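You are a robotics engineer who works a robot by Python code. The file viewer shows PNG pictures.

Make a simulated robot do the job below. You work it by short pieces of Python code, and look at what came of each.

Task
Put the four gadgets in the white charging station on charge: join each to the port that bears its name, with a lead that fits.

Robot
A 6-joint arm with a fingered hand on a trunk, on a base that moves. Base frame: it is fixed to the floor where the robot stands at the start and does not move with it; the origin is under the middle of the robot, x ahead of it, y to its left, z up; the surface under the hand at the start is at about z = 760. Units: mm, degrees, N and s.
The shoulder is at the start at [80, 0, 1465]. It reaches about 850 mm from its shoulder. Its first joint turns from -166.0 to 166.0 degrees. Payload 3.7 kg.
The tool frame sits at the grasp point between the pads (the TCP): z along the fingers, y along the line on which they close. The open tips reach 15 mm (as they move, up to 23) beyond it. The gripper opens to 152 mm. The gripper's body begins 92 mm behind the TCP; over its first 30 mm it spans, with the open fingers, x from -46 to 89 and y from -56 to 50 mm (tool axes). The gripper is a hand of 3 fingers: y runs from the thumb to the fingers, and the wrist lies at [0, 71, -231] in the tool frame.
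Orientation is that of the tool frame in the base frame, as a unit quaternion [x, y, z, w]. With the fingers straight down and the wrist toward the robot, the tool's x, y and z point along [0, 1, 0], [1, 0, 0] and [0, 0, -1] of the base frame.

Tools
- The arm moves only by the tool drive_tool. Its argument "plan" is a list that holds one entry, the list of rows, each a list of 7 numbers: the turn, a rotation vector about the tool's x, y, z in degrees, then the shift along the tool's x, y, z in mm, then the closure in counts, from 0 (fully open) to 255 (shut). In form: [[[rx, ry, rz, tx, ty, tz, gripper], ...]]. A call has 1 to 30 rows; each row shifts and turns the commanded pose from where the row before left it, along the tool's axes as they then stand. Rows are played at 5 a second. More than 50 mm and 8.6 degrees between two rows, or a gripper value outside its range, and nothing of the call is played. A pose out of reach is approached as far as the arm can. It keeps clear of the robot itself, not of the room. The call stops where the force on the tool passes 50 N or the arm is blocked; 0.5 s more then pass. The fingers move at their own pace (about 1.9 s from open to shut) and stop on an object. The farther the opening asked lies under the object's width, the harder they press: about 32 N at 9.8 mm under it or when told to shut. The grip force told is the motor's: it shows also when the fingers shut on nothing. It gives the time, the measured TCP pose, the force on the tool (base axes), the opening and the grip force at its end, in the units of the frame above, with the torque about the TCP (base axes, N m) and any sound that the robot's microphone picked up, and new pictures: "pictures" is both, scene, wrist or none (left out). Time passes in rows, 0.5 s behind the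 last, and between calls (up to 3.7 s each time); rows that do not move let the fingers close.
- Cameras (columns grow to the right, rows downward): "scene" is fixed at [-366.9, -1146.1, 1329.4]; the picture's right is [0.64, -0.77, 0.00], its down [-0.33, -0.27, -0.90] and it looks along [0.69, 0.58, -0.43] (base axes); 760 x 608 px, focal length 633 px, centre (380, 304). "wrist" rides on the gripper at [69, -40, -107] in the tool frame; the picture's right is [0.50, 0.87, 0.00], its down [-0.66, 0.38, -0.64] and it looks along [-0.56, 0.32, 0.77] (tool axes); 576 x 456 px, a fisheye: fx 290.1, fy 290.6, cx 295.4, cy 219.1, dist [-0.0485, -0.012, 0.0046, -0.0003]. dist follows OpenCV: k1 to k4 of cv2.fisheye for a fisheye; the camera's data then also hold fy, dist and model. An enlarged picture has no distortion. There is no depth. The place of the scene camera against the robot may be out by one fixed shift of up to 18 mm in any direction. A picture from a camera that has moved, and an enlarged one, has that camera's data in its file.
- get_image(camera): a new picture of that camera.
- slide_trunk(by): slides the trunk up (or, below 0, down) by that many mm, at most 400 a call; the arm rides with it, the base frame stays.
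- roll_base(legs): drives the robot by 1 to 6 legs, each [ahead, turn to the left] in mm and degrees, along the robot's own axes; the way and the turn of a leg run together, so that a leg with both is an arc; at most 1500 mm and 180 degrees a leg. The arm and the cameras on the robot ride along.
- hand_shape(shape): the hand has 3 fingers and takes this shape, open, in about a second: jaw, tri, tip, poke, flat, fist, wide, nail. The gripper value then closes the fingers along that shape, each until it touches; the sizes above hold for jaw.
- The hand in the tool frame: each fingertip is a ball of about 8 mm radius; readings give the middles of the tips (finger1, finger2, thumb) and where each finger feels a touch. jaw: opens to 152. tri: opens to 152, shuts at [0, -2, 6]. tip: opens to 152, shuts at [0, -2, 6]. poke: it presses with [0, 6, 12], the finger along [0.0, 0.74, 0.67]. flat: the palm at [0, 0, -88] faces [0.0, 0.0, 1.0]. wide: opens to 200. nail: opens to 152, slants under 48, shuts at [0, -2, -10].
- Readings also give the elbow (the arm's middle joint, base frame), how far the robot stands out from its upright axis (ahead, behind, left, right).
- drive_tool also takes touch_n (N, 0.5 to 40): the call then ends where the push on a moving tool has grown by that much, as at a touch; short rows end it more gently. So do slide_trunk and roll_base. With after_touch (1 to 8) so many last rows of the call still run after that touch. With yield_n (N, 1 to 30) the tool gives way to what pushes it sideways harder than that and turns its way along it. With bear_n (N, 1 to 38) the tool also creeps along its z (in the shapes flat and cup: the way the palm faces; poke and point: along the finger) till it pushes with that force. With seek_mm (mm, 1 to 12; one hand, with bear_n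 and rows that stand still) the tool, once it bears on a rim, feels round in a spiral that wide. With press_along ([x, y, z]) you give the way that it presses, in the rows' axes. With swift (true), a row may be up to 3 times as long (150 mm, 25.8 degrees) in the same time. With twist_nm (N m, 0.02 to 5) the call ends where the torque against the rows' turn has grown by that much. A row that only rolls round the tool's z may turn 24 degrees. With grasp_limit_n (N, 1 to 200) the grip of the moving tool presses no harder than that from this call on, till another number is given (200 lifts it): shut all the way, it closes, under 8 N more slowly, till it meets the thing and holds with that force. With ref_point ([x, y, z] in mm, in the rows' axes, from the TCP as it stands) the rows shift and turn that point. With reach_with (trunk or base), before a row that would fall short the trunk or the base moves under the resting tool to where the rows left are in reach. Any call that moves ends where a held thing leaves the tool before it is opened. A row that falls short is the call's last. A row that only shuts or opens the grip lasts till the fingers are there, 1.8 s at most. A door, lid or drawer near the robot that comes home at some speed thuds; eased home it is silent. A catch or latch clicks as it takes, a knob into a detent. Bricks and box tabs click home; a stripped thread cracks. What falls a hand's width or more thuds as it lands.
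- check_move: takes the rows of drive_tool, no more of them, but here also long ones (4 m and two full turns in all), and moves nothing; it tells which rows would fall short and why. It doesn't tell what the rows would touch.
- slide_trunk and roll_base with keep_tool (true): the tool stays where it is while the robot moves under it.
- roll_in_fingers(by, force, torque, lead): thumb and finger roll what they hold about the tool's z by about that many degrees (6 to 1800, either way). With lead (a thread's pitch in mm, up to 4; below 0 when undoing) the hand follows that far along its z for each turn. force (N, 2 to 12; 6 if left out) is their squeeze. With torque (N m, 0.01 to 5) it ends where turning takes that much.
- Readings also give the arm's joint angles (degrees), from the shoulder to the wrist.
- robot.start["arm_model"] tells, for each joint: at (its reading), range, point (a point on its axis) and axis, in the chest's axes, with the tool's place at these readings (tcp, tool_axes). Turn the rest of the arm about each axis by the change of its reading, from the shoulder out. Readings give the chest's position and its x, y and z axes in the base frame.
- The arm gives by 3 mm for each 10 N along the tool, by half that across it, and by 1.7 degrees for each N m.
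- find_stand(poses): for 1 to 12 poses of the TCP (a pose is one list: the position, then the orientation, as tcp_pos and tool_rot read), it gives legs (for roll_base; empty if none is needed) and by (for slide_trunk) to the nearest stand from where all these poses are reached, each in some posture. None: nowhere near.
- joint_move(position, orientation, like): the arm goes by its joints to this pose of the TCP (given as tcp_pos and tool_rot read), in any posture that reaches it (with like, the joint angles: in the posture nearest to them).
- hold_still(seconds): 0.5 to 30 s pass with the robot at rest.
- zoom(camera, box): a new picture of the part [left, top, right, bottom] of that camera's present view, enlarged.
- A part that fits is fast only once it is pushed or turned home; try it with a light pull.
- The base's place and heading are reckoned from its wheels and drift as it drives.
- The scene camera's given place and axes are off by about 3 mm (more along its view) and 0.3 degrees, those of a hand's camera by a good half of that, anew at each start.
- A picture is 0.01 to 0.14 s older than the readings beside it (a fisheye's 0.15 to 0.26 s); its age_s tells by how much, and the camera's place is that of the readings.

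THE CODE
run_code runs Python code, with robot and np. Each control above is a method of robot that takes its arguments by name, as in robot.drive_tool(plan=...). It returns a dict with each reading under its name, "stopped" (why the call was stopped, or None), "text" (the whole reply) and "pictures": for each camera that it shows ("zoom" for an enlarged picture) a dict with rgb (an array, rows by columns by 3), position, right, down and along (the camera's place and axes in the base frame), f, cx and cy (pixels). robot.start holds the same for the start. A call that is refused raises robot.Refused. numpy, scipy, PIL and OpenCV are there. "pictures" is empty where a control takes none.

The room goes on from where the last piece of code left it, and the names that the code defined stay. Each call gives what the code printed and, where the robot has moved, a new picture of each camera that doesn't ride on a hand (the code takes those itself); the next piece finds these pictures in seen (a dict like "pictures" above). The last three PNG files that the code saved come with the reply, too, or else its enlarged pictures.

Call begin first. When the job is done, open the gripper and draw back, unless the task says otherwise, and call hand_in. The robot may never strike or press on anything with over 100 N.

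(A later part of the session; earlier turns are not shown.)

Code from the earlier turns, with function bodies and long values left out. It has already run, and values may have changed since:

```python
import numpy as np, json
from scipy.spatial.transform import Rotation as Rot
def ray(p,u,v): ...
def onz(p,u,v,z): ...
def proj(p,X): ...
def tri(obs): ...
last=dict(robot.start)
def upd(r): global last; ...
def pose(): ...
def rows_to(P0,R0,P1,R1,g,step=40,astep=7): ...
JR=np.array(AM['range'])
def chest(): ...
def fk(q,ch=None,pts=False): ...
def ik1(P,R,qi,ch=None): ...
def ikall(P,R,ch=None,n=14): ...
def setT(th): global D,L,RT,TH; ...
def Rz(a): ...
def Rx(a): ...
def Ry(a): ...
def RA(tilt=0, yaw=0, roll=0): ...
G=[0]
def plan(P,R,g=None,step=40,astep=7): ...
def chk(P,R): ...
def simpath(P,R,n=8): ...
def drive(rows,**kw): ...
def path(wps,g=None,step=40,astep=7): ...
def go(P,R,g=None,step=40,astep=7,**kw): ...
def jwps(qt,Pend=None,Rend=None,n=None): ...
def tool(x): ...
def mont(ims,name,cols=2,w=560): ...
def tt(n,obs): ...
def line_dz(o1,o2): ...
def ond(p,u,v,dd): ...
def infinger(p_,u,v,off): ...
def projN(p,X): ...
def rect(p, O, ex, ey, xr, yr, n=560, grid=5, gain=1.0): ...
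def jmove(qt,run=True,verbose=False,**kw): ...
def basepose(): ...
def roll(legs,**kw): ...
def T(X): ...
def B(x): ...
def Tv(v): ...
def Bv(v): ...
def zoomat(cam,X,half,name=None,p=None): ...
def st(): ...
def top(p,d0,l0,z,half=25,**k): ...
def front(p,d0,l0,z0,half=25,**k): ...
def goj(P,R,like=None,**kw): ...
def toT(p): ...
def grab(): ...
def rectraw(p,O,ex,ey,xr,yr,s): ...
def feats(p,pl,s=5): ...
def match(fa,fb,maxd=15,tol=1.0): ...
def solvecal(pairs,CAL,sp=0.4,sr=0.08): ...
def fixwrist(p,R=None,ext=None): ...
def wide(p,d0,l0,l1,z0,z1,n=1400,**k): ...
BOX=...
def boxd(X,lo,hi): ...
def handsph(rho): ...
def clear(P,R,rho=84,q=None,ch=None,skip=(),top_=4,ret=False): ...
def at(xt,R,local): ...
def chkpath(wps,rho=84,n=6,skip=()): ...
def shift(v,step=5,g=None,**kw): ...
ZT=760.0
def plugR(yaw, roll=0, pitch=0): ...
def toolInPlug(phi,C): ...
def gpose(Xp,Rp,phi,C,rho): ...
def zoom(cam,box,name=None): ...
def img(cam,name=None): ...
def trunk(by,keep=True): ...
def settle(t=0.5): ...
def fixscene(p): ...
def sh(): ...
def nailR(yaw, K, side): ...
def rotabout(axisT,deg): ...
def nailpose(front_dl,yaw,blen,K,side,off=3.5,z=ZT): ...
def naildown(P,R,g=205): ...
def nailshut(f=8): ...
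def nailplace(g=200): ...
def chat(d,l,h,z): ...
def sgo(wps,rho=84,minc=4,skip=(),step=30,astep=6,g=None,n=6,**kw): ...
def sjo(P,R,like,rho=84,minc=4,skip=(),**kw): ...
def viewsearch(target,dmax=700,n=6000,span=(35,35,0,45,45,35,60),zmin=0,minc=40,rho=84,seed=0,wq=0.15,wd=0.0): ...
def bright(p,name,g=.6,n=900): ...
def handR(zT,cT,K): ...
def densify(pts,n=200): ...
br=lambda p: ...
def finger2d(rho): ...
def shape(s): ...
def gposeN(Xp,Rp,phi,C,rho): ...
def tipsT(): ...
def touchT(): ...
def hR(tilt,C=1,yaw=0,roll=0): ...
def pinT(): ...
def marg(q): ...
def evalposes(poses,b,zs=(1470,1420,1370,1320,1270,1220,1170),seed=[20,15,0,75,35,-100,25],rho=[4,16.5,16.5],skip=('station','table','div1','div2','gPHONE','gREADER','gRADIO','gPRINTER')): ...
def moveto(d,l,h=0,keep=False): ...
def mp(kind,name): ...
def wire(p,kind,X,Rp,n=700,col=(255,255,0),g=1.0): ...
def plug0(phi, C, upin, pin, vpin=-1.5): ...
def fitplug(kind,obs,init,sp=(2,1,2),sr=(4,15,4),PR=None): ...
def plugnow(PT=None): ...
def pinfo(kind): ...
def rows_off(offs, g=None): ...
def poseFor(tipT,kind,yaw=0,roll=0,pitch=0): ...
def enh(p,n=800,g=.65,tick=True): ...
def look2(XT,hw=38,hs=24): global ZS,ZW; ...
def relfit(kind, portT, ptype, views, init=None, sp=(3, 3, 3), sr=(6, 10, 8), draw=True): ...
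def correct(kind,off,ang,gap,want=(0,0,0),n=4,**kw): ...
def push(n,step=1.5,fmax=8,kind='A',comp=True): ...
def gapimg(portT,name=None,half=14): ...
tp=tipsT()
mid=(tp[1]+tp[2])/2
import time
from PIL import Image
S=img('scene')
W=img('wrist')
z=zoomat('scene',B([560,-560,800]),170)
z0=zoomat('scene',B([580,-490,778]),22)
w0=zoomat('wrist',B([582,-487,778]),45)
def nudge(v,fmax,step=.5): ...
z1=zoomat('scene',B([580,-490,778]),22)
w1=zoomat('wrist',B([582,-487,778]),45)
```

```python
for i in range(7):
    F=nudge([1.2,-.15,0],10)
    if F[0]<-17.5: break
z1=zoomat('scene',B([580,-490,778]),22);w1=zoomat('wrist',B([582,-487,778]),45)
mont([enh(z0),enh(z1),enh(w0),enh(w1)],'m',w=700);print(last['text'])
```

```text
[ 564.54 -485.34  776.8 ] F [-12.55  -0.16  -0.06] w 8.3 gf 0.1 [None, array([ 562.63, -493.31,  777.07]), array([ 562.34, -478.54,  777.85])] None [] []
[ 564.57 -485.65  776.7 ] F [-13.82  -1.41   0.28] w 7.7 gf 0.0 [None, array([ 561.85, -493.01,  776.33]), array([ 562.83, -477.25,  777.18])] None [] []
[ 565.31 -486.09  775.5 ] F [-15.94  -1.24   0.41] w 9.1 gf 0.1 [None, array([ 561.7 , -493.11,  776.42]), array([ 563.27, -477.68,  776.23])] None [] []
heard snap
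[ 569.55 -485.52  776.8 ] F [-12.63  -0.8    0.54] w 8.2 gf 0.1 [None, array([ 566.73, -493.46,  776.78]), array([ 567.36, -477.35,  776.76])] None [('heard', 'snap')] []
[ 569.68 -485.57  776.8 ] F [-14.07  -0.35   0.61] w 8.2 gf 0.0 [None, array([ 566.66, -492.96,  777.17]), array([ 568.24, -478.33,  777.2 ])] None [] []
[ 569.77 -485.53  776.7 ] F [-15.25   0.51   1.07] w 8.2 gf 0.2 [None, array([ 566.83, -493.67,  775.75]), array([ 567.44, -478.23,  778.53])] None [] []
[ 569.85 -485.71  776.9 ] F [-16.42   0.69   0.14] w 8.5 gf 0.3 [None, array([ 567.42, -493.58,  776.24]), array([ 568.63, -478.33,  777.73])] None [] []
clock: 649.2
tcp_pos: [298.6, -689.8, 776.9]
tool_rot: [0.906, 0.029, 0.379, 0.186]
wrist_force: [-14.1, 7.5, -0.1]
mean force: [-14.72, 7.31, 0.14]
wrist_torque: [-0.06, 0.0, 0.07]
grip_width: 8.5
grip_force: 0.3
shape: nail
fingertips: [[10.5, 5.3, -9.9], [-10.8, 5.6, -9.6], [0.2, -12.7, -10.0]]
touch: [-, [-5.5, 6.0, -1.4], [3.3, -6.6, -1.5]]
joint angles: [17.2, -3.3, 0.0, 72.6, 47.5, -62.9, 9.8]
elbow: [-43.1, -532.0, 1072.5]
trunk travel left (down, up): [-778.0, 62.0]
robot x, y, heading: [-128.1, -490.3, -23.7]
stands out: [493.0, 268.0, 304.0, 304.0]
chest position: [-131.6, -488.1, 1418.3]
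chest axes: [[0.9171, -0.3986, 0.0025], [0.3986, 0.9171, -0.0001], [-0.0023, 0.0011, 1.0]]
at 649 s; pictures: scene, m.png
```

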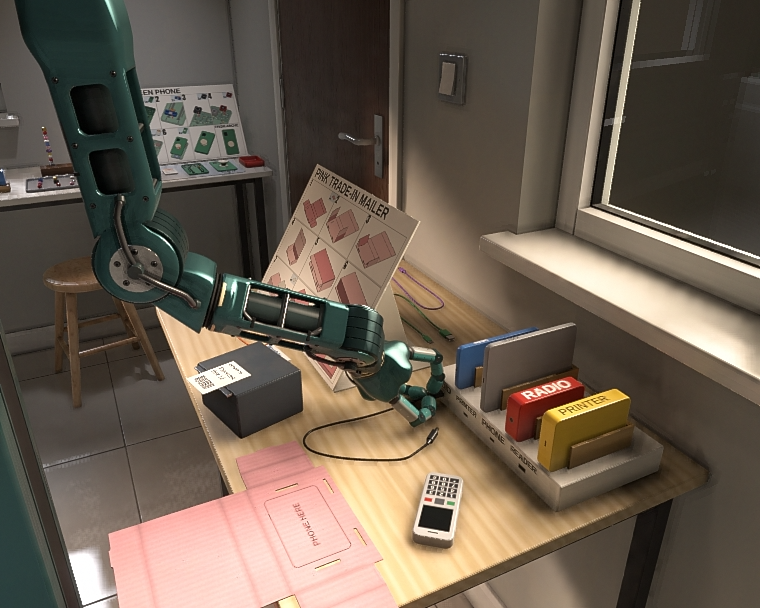

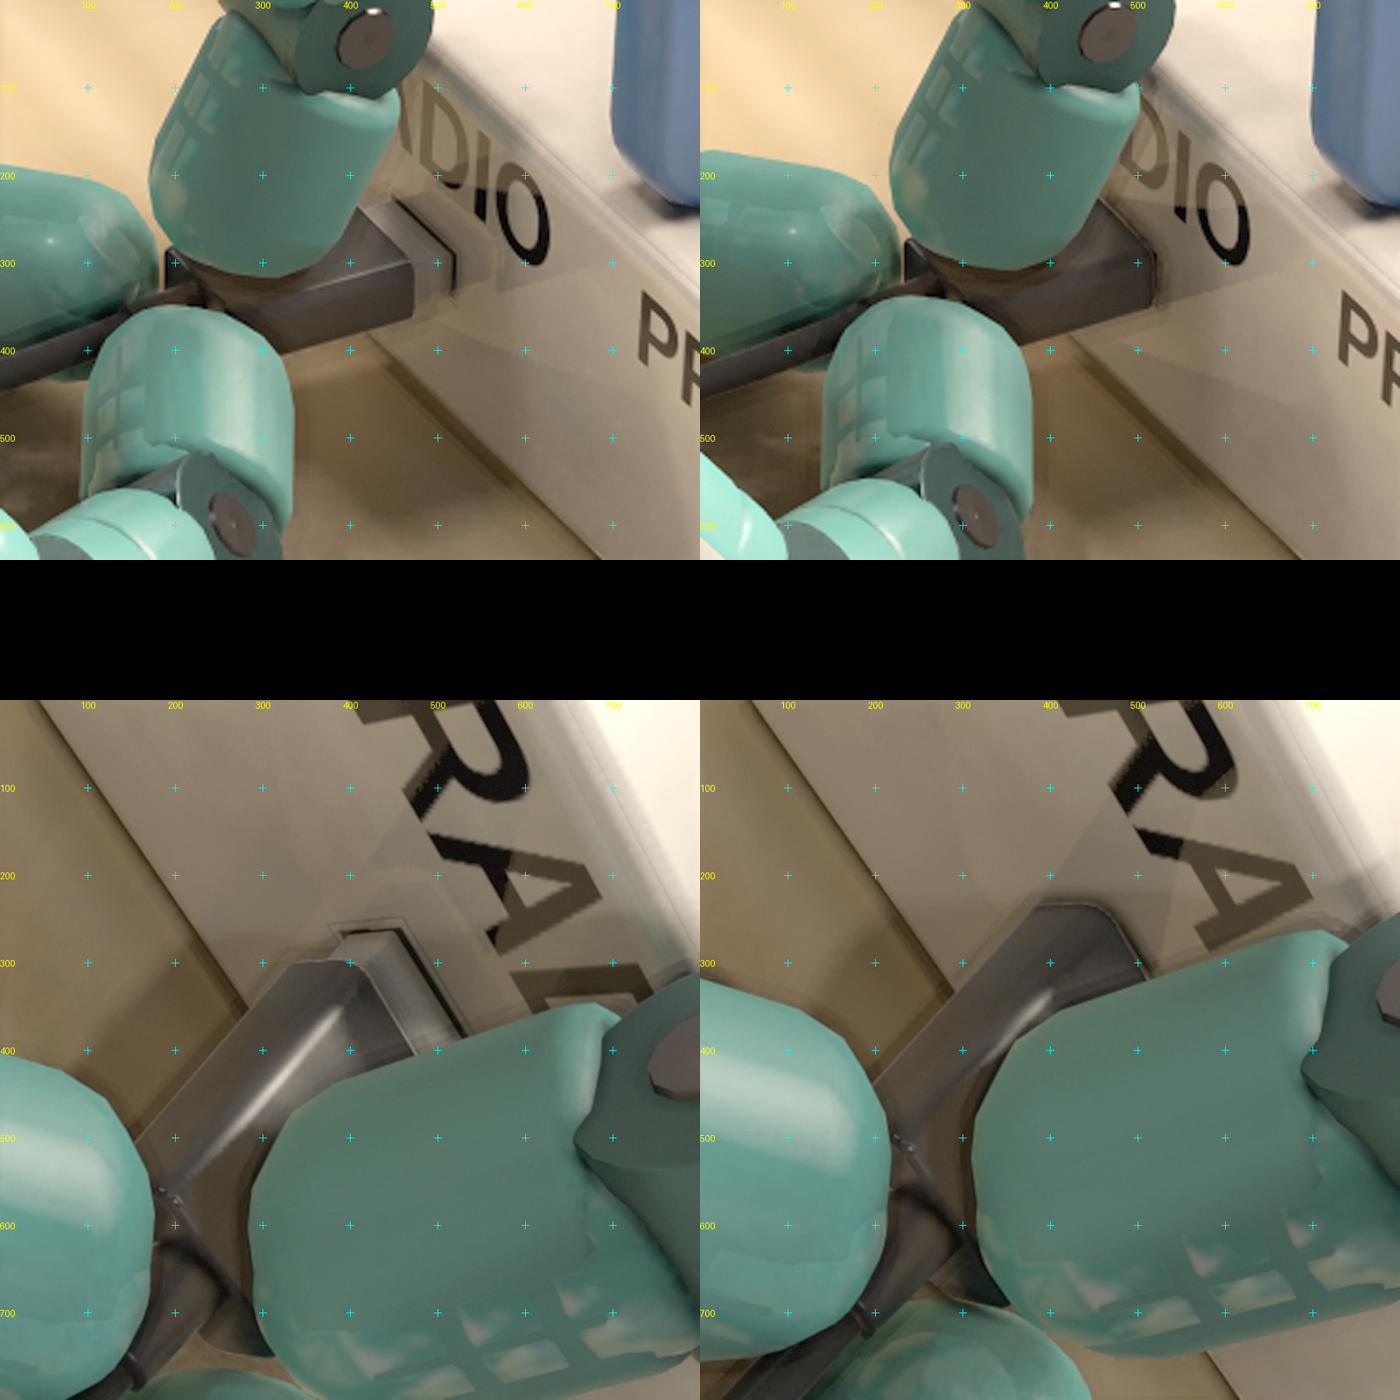

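```python
shift([-12,0,0],step=2);settle();sh()
shift([-20,0,0],step=4);settle();sh()
G[0]=205;drive([[0,0,0,0,0,0,205]]*3)
shift([-10,0,50],step=10,touch_n=4);settle();st()
z1=zoomat('scene',B([540,-520,778]),70);W=img('wrist')
mont([enh(z1),W],'m',w=750)
```

```text
T [ 568.83 -487.59  778.2 ] F [-1.29  0.05 -0.94] w 7.0 gf 0.1 tips [[10.5, 5.3, -9.9], [-8.5, 5.1, -10.8], [0.0, -11.0, -11.5]] touch [None, None, [3.2, -5.2, -4.3]]
T [ 547.56 -487.76  777.7 ] F [-0.06 -0.23 -0.18] w 8.1 gf 0.0 tips [[10.5, 5.3, -9.9], [-10.4, 5.6, -10.0], [-0.2, -13.6, -10.5]] touch None
T [ 536.64 -486.6   826.5 ] zdir [ 0.77 -0.01 -0.64] ydir [ 0.29 -0.89  0.36] F [ 0.28 -0.64  0.1 ] w 28.7 gf 0.0 q [19.9, -12.4, 0.0, 93.2, 44.4, -72.1, 16.3]
at 657 s; pictures: scene, m.png
```

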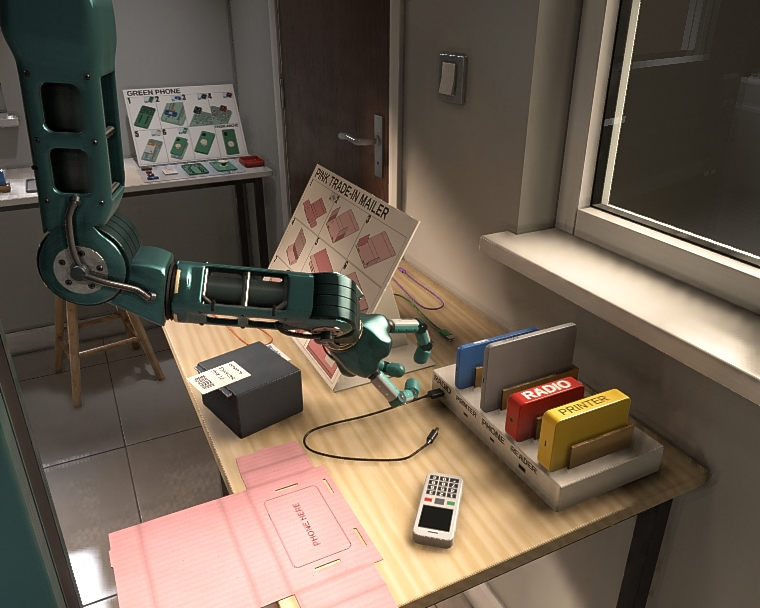

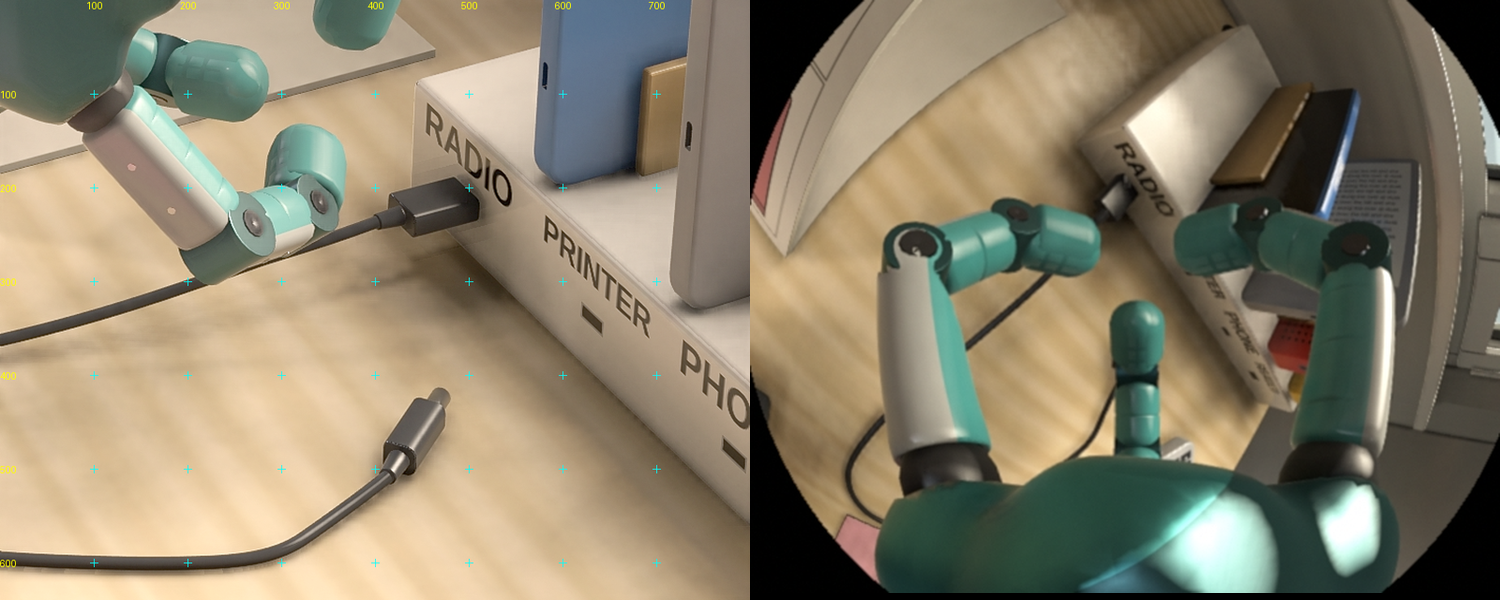

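```python
def tmap(name='map',d=(230,620),l=(-800,-380),z=762,n=900):
    S=img('scene');c=B([(d[0]+d[1])/2,(l[0]+l[1])/2,z])
    cs=np.array([proj(S,B([a,b,z])) for a in d for b in l]);lo,hi=cs.min(0)-5,cs.max(0)+5
    h=max((hi[0]-lo[0])/2,(hi[1]-lo[1])/2/.8);m=(lo+hi)/2;m=np.clip(m,[h,h*.8],[760-h,608-h*.8])
    p=zoom('scene',[m[0]-h,m[1]-.8*h,m[0]+h,m[1]+.8*h])
    I=rect(p,B([0,0,z]),-L,D,(-l[1],-l[0]),d,n=n,grid=50);I.save(name+'.png');return I
tmap()
z=zoomat('scene',B([515,-560,765]),25);top(z,515,-560,766,30).save('t.png')
```

```text
at 657 s; pictures: map.png, t.png
```

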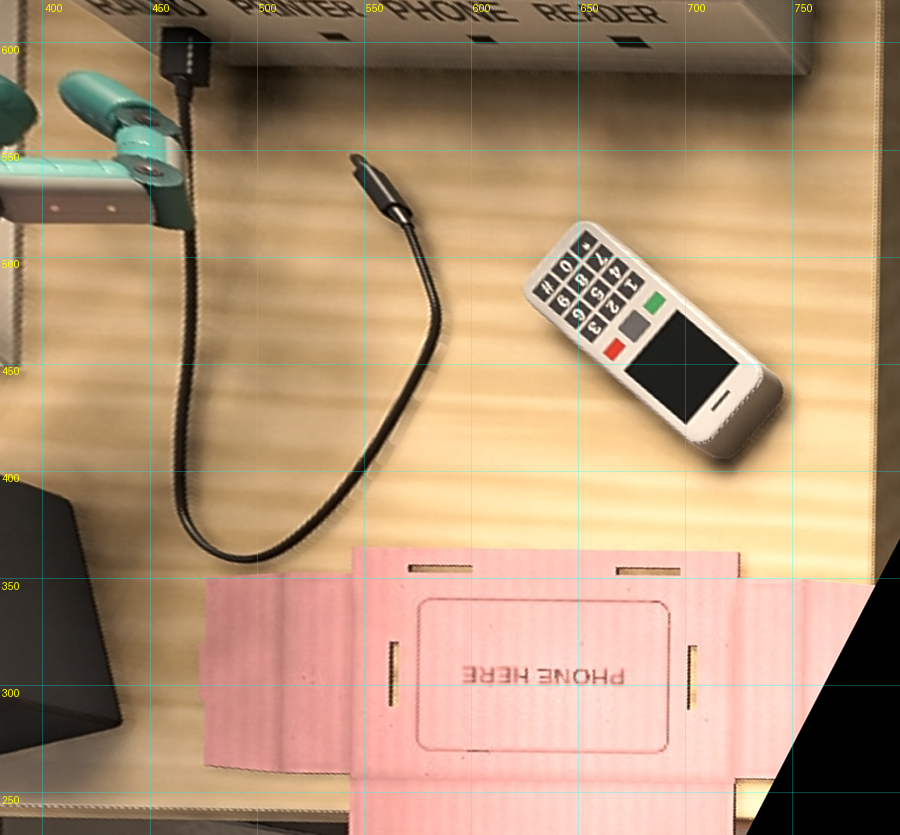

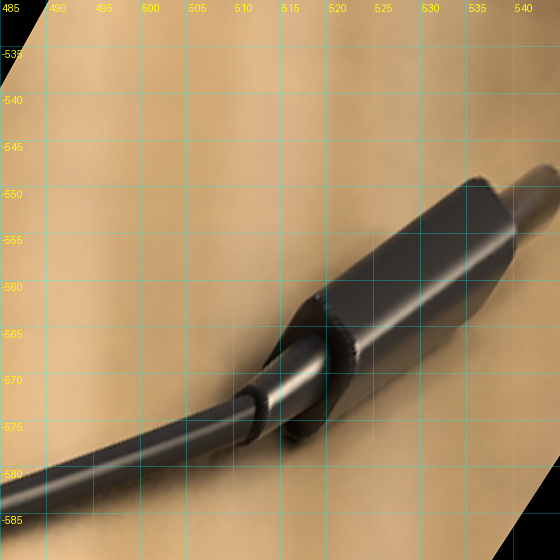

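```python
BOX['pA']=([560,-495.5,773],[590,-479.5,782])
RHO={'A':16.3,'C':13.6,'B':12.8}
def pickpose(fd,fl,yaw,kind,C=1,tilt=25,upin=None,z=None):
    upin=upin or {'A':-17,'C':-14,'B':-17}[kind];Rp=plugR(yaw)
    Xp=B([fd,fl,(z or ZT)+2.5])+Rp@[upin,0,0]
    return gposeN(Xp,Rp,tilt,C,RHO[kind])
Pg,Rg=pickpose(536,-556,35,'B')
Pp,Rp_=pickpose(511,-436,20,'B')
for P_,R_ in ((Pg,Rg),(Pg+[0,0,45],Rg),(Pp,Rp_),(Pp+[0,0,45],Rp_)):
    q,e=ik1(P_,R_,last['joint angles']);print(T(P_),q,e,clear(P_,R_,23,q,skip=('table',)))
sgo([(Pg+[0,0,50],Rg)],rho=23);settle();st()
W=img('wrist');z=zoomat('wrist',B([527,-562,765]),60,None,W);a=top(z,527,-562,768,25);mont([a,W],'m',w=700)
```

```text
[ 528.42 -561.31  761.04] [  28.19   17.71    0.     53.28   16.82 -100.56  -11.66] 2.2985061175198813e-13 [(17.3, 'phone', 'f2.1.1.0'), (24.2, 'station', 'f1.1.0.3'), (25.9, 'gPHONE', 'f1.1.1.0'), (39.7, 'pA', 'f1.0.1.0')]
[ 528.42 -561.31  806.04] [  28.19   14.16    0.     69.11   17.9  -112.28   -7.85] 2.2152699596743636e-12 [(25.9, 'gPHONE', 'f1.1.1.0'), (41.7, 'gREADER', 'f1.1.1.0'), (41.8, 'station', 'f1.0.0.7'), (50.5, 'phone', 'f2.1.0.3')]
[ 502.3  -439.17  761.04] [  9.25   0.52   0.    76.75  30.29 -92.9   20.88] 5.357812424859263e-13 [(17.7, 'foot', 'f3.1.0.3'), (18.5, 'sign', 'f3.1.0.7'), (18.8, 'disp', 'palm'), (28.4, 'gusset2', 'cam')]
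[ 502.3  -439.17  806.04] [   9.25   -1.58    0.     89.24   30.98 -101.84   26.21] 2.8684733200136405e-13 [(24.3, 'sign', 'f3.0.1.0'), (35.0, 'disp', 'f3.1.1.0'), (46.9, 'foot', 'f3.0.1.0'), (49.1, 'gusset3', 'cam')]
worst ((25.9, 'gPHONE', 'f1.1.1.0'), array([ 529.79, -548.86,  813.61])) ikerr 0.0 q [  28.19   13.92    0.     70.57   18.06 -113.45   -7.44]
T [ 529.75 -563.55  811.7 ] zdir [ 0.35  0.24 -0.91] ydir [ 0.87 -0.45  0.22] F [ 0.3  -0.19 -0.3 ] w 28.7 gf 0.1 q [27.8, 14.0, 0.0, 70.8, 18.0, -113.4, -7.0]
at 660 s; pictures: scene, m.png
```

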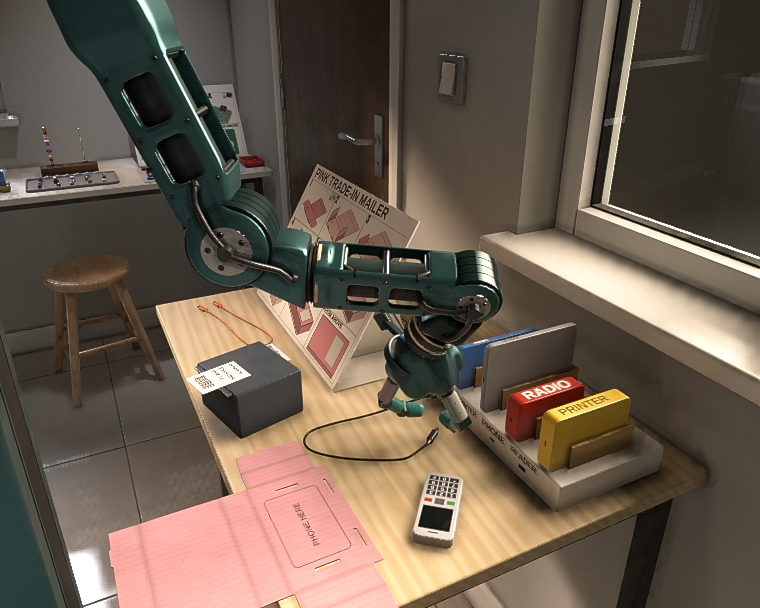

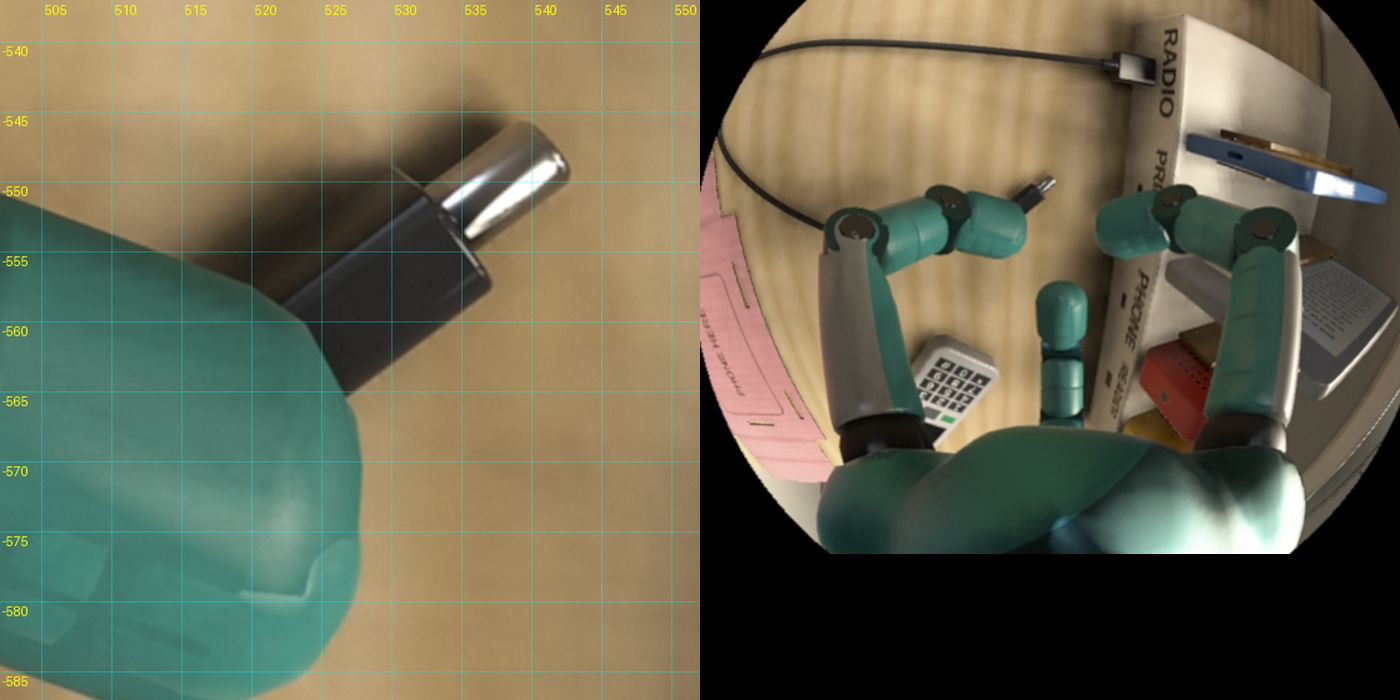

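```python
def align(P,R,tol=.4,n=2,xy=False):
    for i in range(n):
        settle();P0,R0=pose();e=P-P0
        if xy: e[2]=0
        a=np.degrees(Rot.from_matrix(R0.T@R).magnitude())
        if np.linalg.norm(e)<tol and a<.5: break
        drive(rows_to(P0,R0,P0+e,R,G[0],step=3,astep=1.5))
    settle()
def pickdown(Pg,Rg,g=210,skip=('table',),minc=2):
    G[0]=g;drive([[0,0,0,0,0,0,g]]*2,grasp_limit_n=5)
    sgo([(Pg+[0,0,12],Rg)],rho=23,step=15,skip=skip,minc=minc);align(Pg+[0,0,12],Rg,xy=True,n=1)
    shift([0,0,-20],step=1.5,touch_n=2);settle();sh();print('err',Tv(pose()[0]-Pg))
    return zoomat('wrist',tool([0,0,-5]),70)
def pickshut(press=1.5,f=8,up=16):
    shift([0,0,-press],step=.8);G[0]=255;drive([[0,0,0,0,0,0,255]]*6,grasp_limit_n=5);settle();sh()
    a=zoomat('wrist',tool([0,0,-5]),70)
    shift([0,0,up],step=4,grasp_limit_n=f);settle();sh()
    return a,zoomat('wrist',tool([0,0,-5]),70)
Pg,Rg=pickpose(535,-554.7,36,'B',tilt=28)
a=pickdown(Pg,Rg)
b,c=pickshut()
mont([enh(a),enh(b),enh(c),enh(zoomat('scene',tool([0,0,-5]),30))],'m',w=600)
```

```text
worst ((23.1, 'phone', 'f2.1.1.0'), array([ 527.57, -560.1 ,  773.44])) ikerr 0.0 q [  29.27   15.8     0.     58.34   18.31 -103.13  -13.83]
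STOP: stopped in row 8: the force on the tool changed by as much as was asked; the commanded pose now lies on the row's line, as far along as the tool got []
T [ 529.44 -559.42  765.1 ] F [-0.33  0.14  1.38] w 27.1 gf 0.0 tips [[18.5, 10.9, -10.2], [-18.0, 11.0, -9.9], [0.5, -21.6, -9.9]] touch [None, [-24.2, 7.4, -1.6], [-5.3, -25.2, -2.9]]
err [1.87 0.68 3.66]
T [ 529.04 -560.26  764.8 ] F [0.6  0.06 3.57] w 8.1 gf 5.1 tips [[3.8, 1.7, -12.6], [-12.1, 6.9, -10.1], [0.0, -14.6, -10.0]] touch [[-0.6, -1.6, -6.2], [-8.9, -0.5, -2.7], [-5.0, -8.9, -3.4]]
T [ 528.15 -561.2   779.5 ] F [ 0.14 -0.36 -0.02] w 7.2 gf 8.4 tips [[3.3, 1.9, -12.9], [-10.7, 6.9, -11.3], [-0.3, -11.8, -10.8]] touch [None, [-6.9, 0.9, -5.3], [-2.7, -7.5, -6.3]]
at 671 s; pictures: scene, m.png
```

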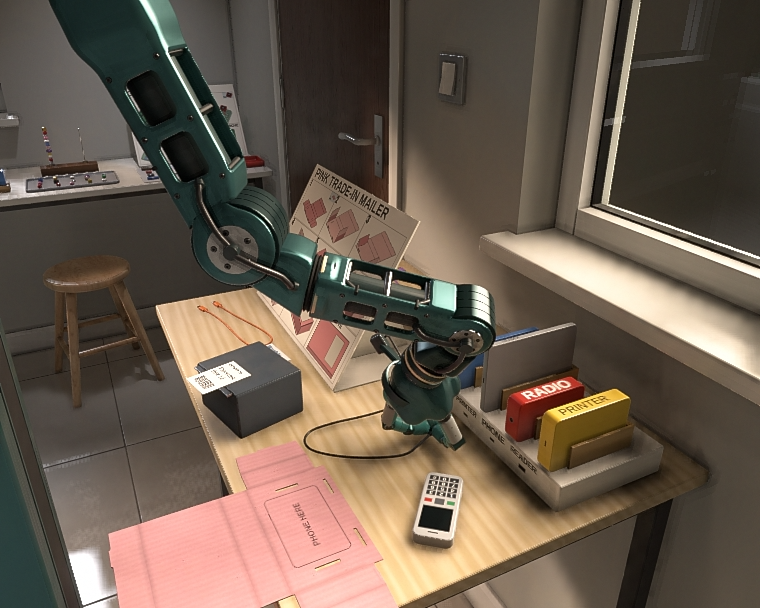

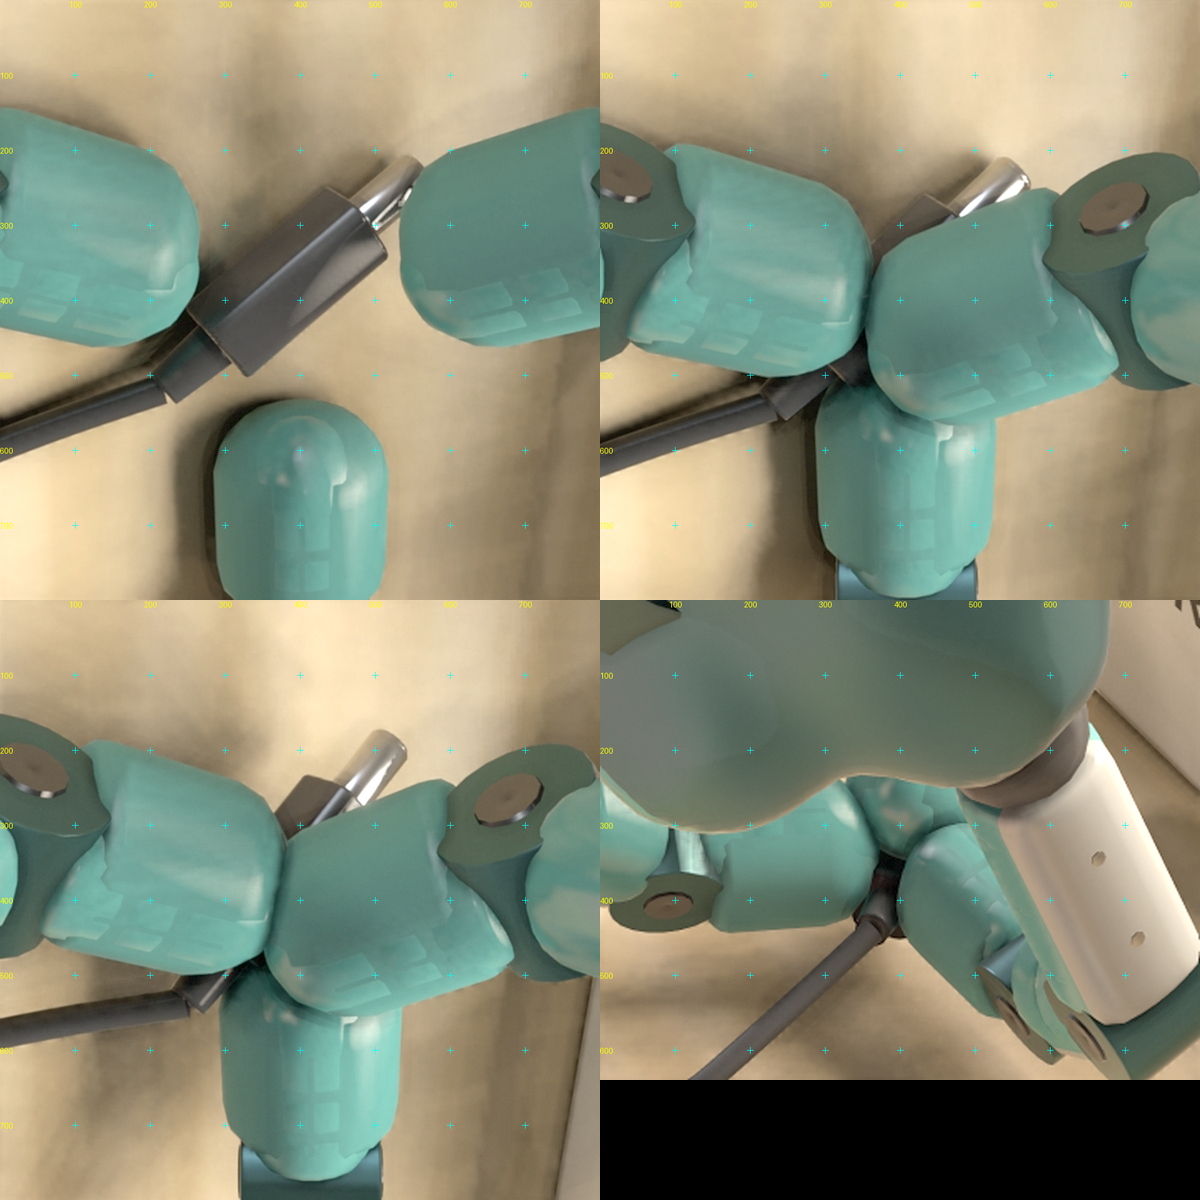

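```python
Pp,Rp_=pickpose(511,-436,22,'B',tilt=28)
sgo([(Pg+[0,0,40],Rg),(Pp+[0,0,45],Rp_),(Pp+[0,0,16],Rp_)],rho=14,skip=('table',),step=15,astep=4);settle();sh()
tmap()
```

```text
worst ((21.5, 'disp', 'palm'), array([ 502.48, -439.44,  777.44])) ikerr 0.0 q [ 10.42  -1.17   0.    81.31  30.97 -94.87  18.1 ]
T [ 503.67 -438.12  777.3 ] F [-0.2  -0.36 -0.39] w 5.3 gf 8.2 tips [[3.3, 1.9, -12.9], [-10.3, 6.1, -10.6], [0.4, -12.9, -9.9]] touch [None, [-6.1, 1.2, -4.2], [-2.7, -6.7, -6.3]]
at 675 s; pictures: scene, map.png
```

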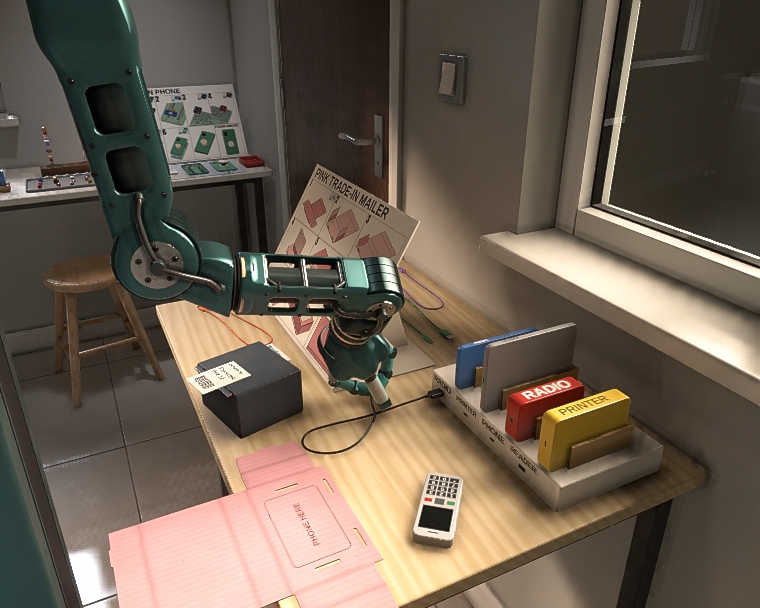

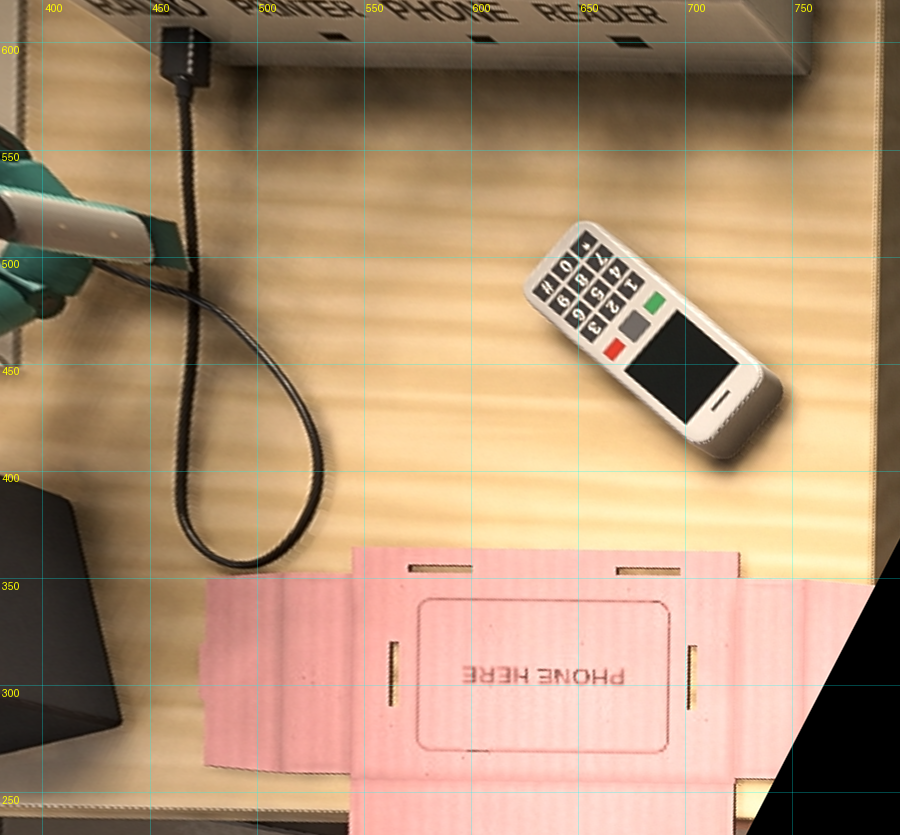

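```python
Pp,Rp_=pickpose(538,-434,28,'B',tilt=30)
q,e=ik1(Pp,Rp_,last['joint angles']);print(q,e,clear(Pp,Rp_,23,q,skip=('table',)))
sgo([(Pp+[0,0,16],Rp_)],rho=14,skip=('table',),step=8,astep=3)
shift([0,0,-16],step=1.5,touch_n=1.5);settle();sh()
G[0]=215;drive([[0,0,0,0,0,0,215]]*4,grasp_limit_n=5);settle()
a=zoomat('wrist',tool([0,0,-5]),70)
shift([0,0,50],step=10,touch_n=3);settle();st()
W=img('wrist');mont([enh(a),W],'m',w=600);tmap()
```

```text
[ 10.76   5.5    0.    69.09  30.16 -91.94   8.87] 3.825587535227815e-13 [(12.3, 'sign', 'cam'), (22.8, 'foot', 'f3.1.0.3'), (26.8, 'pA', 'f2.0.0.7'), (29.2, 'gusset2', 'cam')]
worst ((20.1, 'sign', 'cam'), array([ 529.91, -438.3 ,  777.72])) ikerr 0.0 q [ 10.76   4.37   0.    74.23  30.29 -95.41  10.9 ]
STOP: stopped in row 9: the force on the tool changed by as much as was asked; the commanded pose now lies on the row's line, as far along as the tool got []
T [ 528.85 -438.62  766.7 ] F [0.07 0.06 0.8 ] w 5.1 gf 7.9 tips [[3.3, 1.9, -12.9], [-10.3, 6.1, -10.6], [0.4, -12.9, -9.9]] touch [None, [-6.7, 1.9, -4.2], [-2.2, -6.3, -6.2]]
T [ 528.67 -437.71  815.2 ] zdir [ 0.44  0.23 -0.87] ydir [ 0.79 -0.56  0.25] F [-0.2  -0.53 -0.3 ] w 24.0 gf 0.0 q [10.6, 2.5, 0.0, 85.4, 31.0, -103.4, 16.1]
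at 685 s; pictures: scene, m.png, map.png
```

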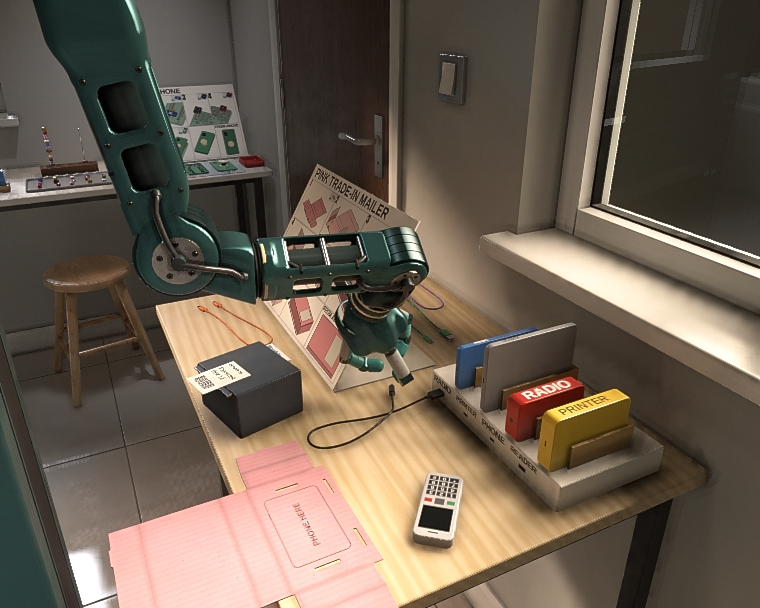

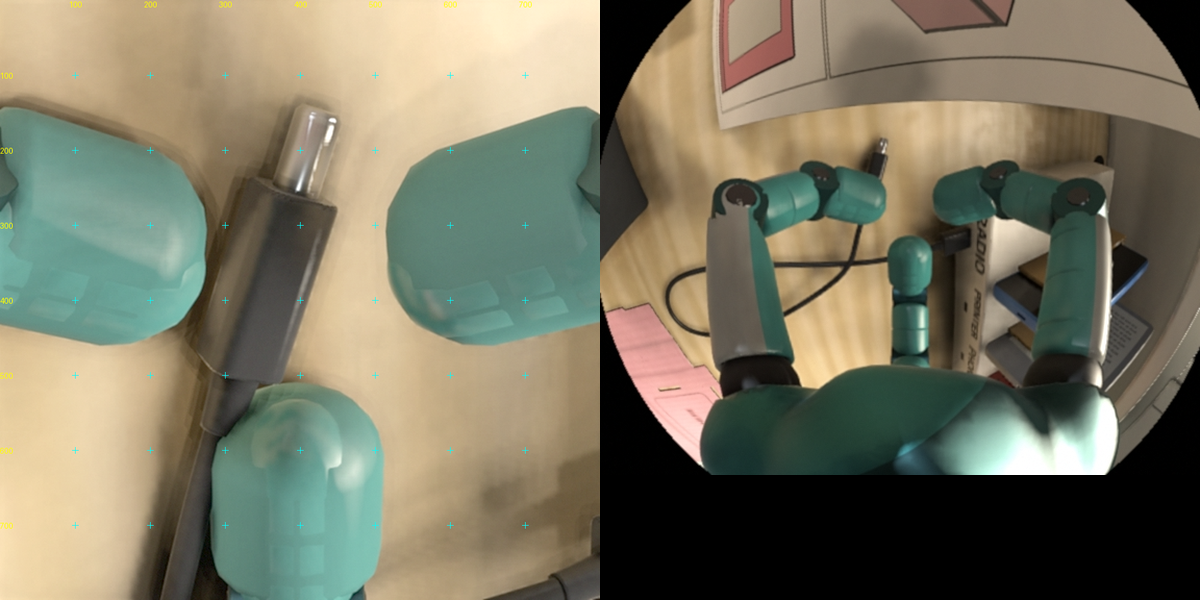

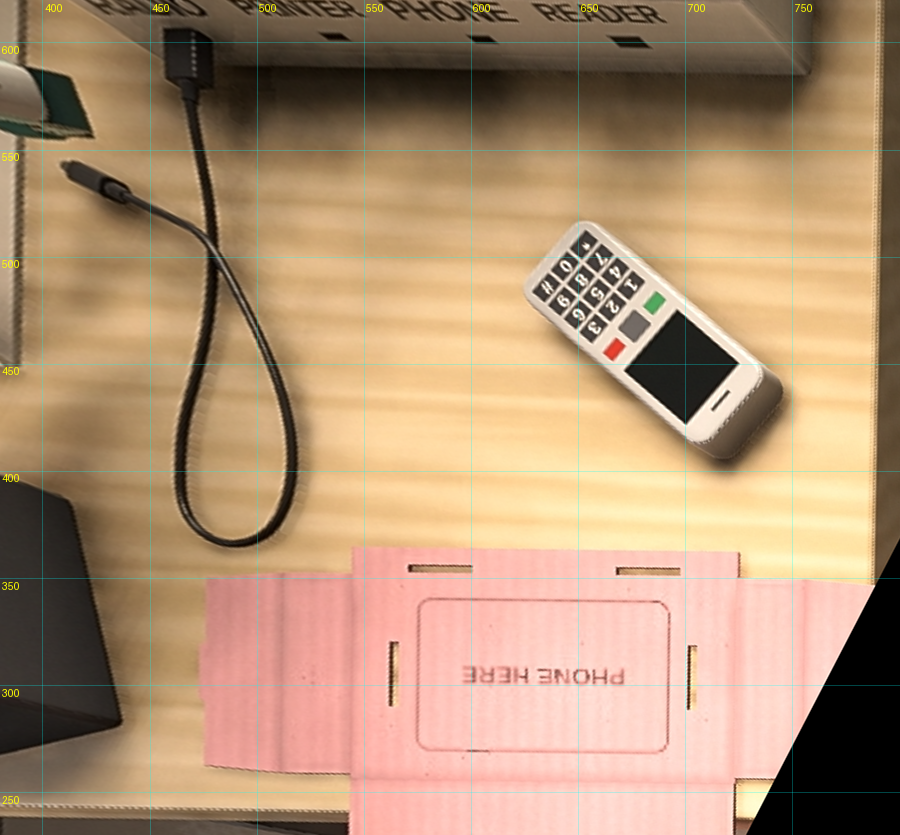

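```python
tmap('map',d=(240,480),l=(-260,90),z=763)
print(JR)
for C in (1,2,3):
    Pg,Rg=pickpose(332,15,103,'C',C=C,tilt=25)
    for zt in (1417,1350,1280):
        ch=chat(*basepose(),zt)
        for q in ikall(Pg,Rg,ch,n=8): print(C,zt,q,round(marg(q)),clear(Pg,Rg,23,q,ch,skip=('table',))[:2])
```

```text
[[-164.  164.]
 [ -66.  124.]
 [   0.    0.]
 [   2.  147.]
 [-164.  164.]
 [-115.   55.]
 [-172.  172.]]
1 1280 [ -62.01   36.53    0.     52.06   27.87 -108.53   15.91] 6 [(45.4, 'foot', 'f2.1.1.0'), (46.8, 'sign', 'f2.1.1.0')]
2 1417 [-74.71  33.56   0.    24.9  139.4   47.04 125.06] 8 [(45.4, 'foot', 'f3.1.1.0'), (46.8, 'sign', 'f3.1.1.0')]
2 1417 [105.31 -45.28   0.     2.08 126.82 -36.51 -38.22] 0 [(45.4, 'foot', 'f3.1.1.0'), (46.8, 'sign', 'f3.1.1.0')]
2 1417 [-74.71  33.59   0.    24.85 -40.62 -47.02 -54.92] 23 [(45.4, 'foot', 'f3.1.1.0'), (46.8, 'sign', 'f3.1.1.0')]
2 1350 [-74.71  23.21   0.    60.19 -31.05 -67.44 -72.23] 48 [(45.4, 'foot', 'f3.1.1.0'), (46.8, 'sign', 'f3.1.1.0')]
2 1280 [-74.7   21.7    0.    77.96 -28.78 -81.56 -80.62] 33 [(45.4, 'foot', 'f3.1.1.0'), (46.8, 'sign', 'f3.1.1.0')]
3 1350 [-59.57  16.88   0.    60.07  67.07 -42.3   98.16] 58 [(45.4, 'foot', 'f1.1.1.0'), (46.8, 'sign', 'f1.1.1.0')]
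3 1350 [ -59.57   16.87    0.     60.09 -112.94   42.29  -81.82] 13 [(45.4, 'foot', 'f1.1.1.0'), (46.8, 'sign', 'f1.1.1.0')]
3 1280 [-59.57  13.92   0.    80.05  52.99 -50.91 118.49] 54 [(45.4, 'foot', 'f1.1.1.0'), (46.8, 'sign', 'f1.1.1.0')]
3 1280 [ -59.57   13.91    0.     80.07 -127.02   50.9   -61.5 ] 4 [(45.4, 'foot', 'f1.1.1.0'), (46.8, 'sign', 'f1.1.1.0')]
at 685 s; pictures: map.png
```

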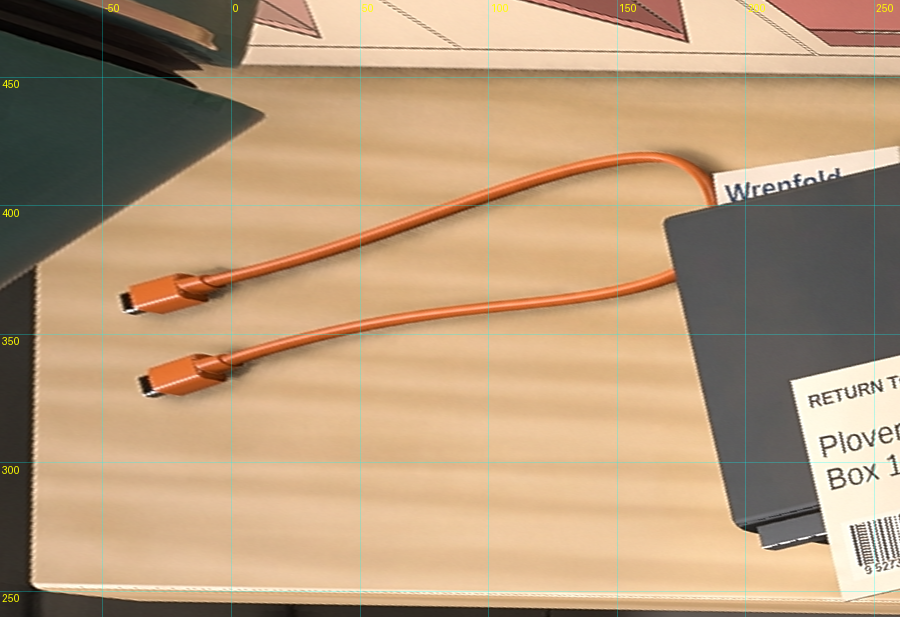

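```python
for b in (basepose(),(101,-380,0),(101,-280,0),(101,-180,0)):
  for yaw in (103,80,60):
    Pg,Rg=pickpose(330,28,yaw,'C',C=1,tilt=19);s=''
    for zt in (1470,1420,1380,1340,1300,1260):
        q,e=ik1(Pg,Rg,[-55,30,0,55,25,-105,15],chat(*b,zt));s+=' %d:%s'%(zt,'--' if e>1 else '%d'%marg(q))
    print(np.round(b),yaw,s)
```

```text
[  99. -477.    0.] 103  1470:-- 1420:-- 1380:-- 1340:-- 1300:17 1260:4
[  99. -477.    0.] 80  1470:-- 1420:-- 1380:-- 1340:25 1300:18 1260:9
[  99. -477.    0.] 60  1470:-- 1420:-- 1380:-- 1340:35 1300:26 1260:18
[ 101 -380    0] 103  1470:-- 1420:-- 1380:14 1340:4 1300:-- 1260:--
[ 101 -380    0] 80  1470:-- 1420:31 1380:20 1340:11 1300:4 1260:--
[ 101 -380    0] 60  1470:-- 1420:38 1380:29 1340:21 1300:14 1260:7
[ 101 -280    0] 103  1470:28 1420:11 1380:2 1340:-- 1300:-- 1260:--
[ 101 -280    0] 80  1470:31 1420:18 1380:10 1340:2 1300:-- 1260:--
[ 101 -280    0] 60  1470:39 1420:28 1380:20 1340:13 1300:6 1260:--
[ 101 -180    0] 103  1470:17 1420:4 1380:-- 1340:-- 1300:-- 1260:--
[ 101 -180    0] 80  1470:22 1420:10 1380:2 1340:-- 1300:-- 1260:--
[ 101 -180    0] 60  1470:30 1420:19 1380:12 1340:4 1300:-- 1260:--
at 685 s; pictures: none, as the robot has not moved
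```

```python
def zc(): return last['chest position'][2]
def chkj(qa,qb,rho=23,ch=None,n=14,skip=()):
    w=None
    for s in np.linspace(0,1,n):
        q=qa+(qb-qa)*s;P,R=fk(q,ch);c=clear(P,R,rho,q,ch,skip=skip)[0]
        if w is None or c<w[0]: w=(c,round(s,2),T(P))
    return w
Rs=hR(25,1,yaw=90);Ps=at([348,18,ZT+45],Rs,[-73,42,6])
q,e=ik1(Ps,Rs,[-55,30,0,55,25,-105,15],chat(*basepose(),1300));print(T(Ps),q,e)
P0,R0=pose();P1=P0+Bv([-90,-20,110]);R1=hR(45,1,yaw=30);q1,e=ik1(P1,R1,last['joint angles']);print(q1,e)
print(chkpath([(P1,R1)],rho=23));print(chkj(q1,q,23))
```

```text
[275.13  53.73 828.28] [ -71.     35.51    0.     64.22   34.13 -106.61   41.62] 9.000988883998514e-13
[  28.56  -18.5     0.    120.45   38.8  -115.      1.82] 17.61267058968032
worst ((33.7, 'sign', 'f3.0.1.0'), array([ 513.67, -441.05,  833.53])) ikerr 17.6 q [  28.56  -18.5     0.    120.45   38.8  -115.      1.82]
(33.7, np.float64(17.612670589680384))
((-8.9, 'sign', 'f2.0.1.0'), np.float64(0.46), array([ 502.85, -249.52,  891.96]))
at 685 s; pictures: none, as the robot has not moved
```

```python
def segc(qa,qb,rho,ch,skip,stop=-1e9,zmin=0):
    n=max(2,int(np.abs(qb-qa).max()/4)+1);w=1e9
    for s in np.linspace(0,1,n+1)[1:]:
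        q=qa+(qb-qa)*s;P,R=fk(q,ch);w=min(w,clear(P,R,rho,q,ch,skip=skip,top_=1)[0][0],P[2]-zmin+30)
        if w<stop: break
    return w
def planj(qb,rho=23,want=30,skip=(),N=250,qa=None,ch=None,zmin=0,seed=0):
    qa=np.array(last['joint angles'],float) if qa is None else qa;rng=np.random.default_rng(seed)
    c=segc(qa,qb,rho,ch,skip,zmin=zmin);Lj=lambda a,b:np.linalg.norm((a-b)*[1.5,1.5,0,1.2,.6,.6,.3])
    best=(min(c,want)*3-Lj(qa,qb),c,[qb])
    if c<want:
        for k in range(N):
            m=best[2][0] if (len(best[2])>1 and k%2) else qa+(qb-qa)*rng.uniform(.2,.8)
            v=np.clip(m+rng.normal(size=7)*np.array([10,15,0,20,12,12,12])*(.4 if k%2 else 1),JR[:,0]+4*(JR[:,1]>0),JR[:,1]-4*(JR[:,1]>0))
            ln=Lj(qa,v)+Lj(v,qb);need=(best[0]+ln)/3
            if need>want: continue
            c=segc(qa,v,rho,ch,skip,need,zmin)
            if c<need: continue
            c=min(c,segc(v,qb,rho,ch,skip,need,zmin))
            if min(c,want)*3-ln>best[0]: best=(min(c,want)*3-ln,c,[v,qb])
    print('plan clear',round(best[1],1),[np.round(x) for x in best[2]],[T(fk(x,ch)[0]) for x in best[2]]);return best[2],best[1]
def runj(qs,Pend=None,Rend=None,step=30,astep=6,**kw):
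    q0=np.array(last['joint angles'],float);P0,R0=pose();off=P0-fk(q0)[0];w=[];seq=[]
    for q in qs:
        n=max(1,int(np.abs(q-q0).max()/4)+1);seq+=[q0+(q-q0)*i/n for i in range(1,n+1)];q0=q
    for i,q in enumerate(seq):
        p_,r_=fk(q);w.append((p_+off*(1-(i+1)/len(seq)),r_))
    if Pend is not None: w[-1]=(np.array(Pend,float),Rend)
    r=drive(path(w,step=step,astep=astep),**kw)
    if r['stopped'] or any('out of reach' in k for k in r): raise RuntimeError('stopped')
    return r
t0=time.time()
trunk(58,keep=False);print(zc())
qs,c=planj(q,23,want=35);print(time.time()-t0)
```

```text
trunk None 1476.5
1476.5
plan clear 24.3 [array([   2.,  -13.,    0.,  103.,   22., -111.,   35.]), array([ -71.,   36.,    0.,   64.,   34., -107.,   42.])] [array([ 391.72, -442.57,  863.33]), array([ 274.19,   53.71, 1004.76])]
2.8618836402893066
at 686 s; pictures: scene
```

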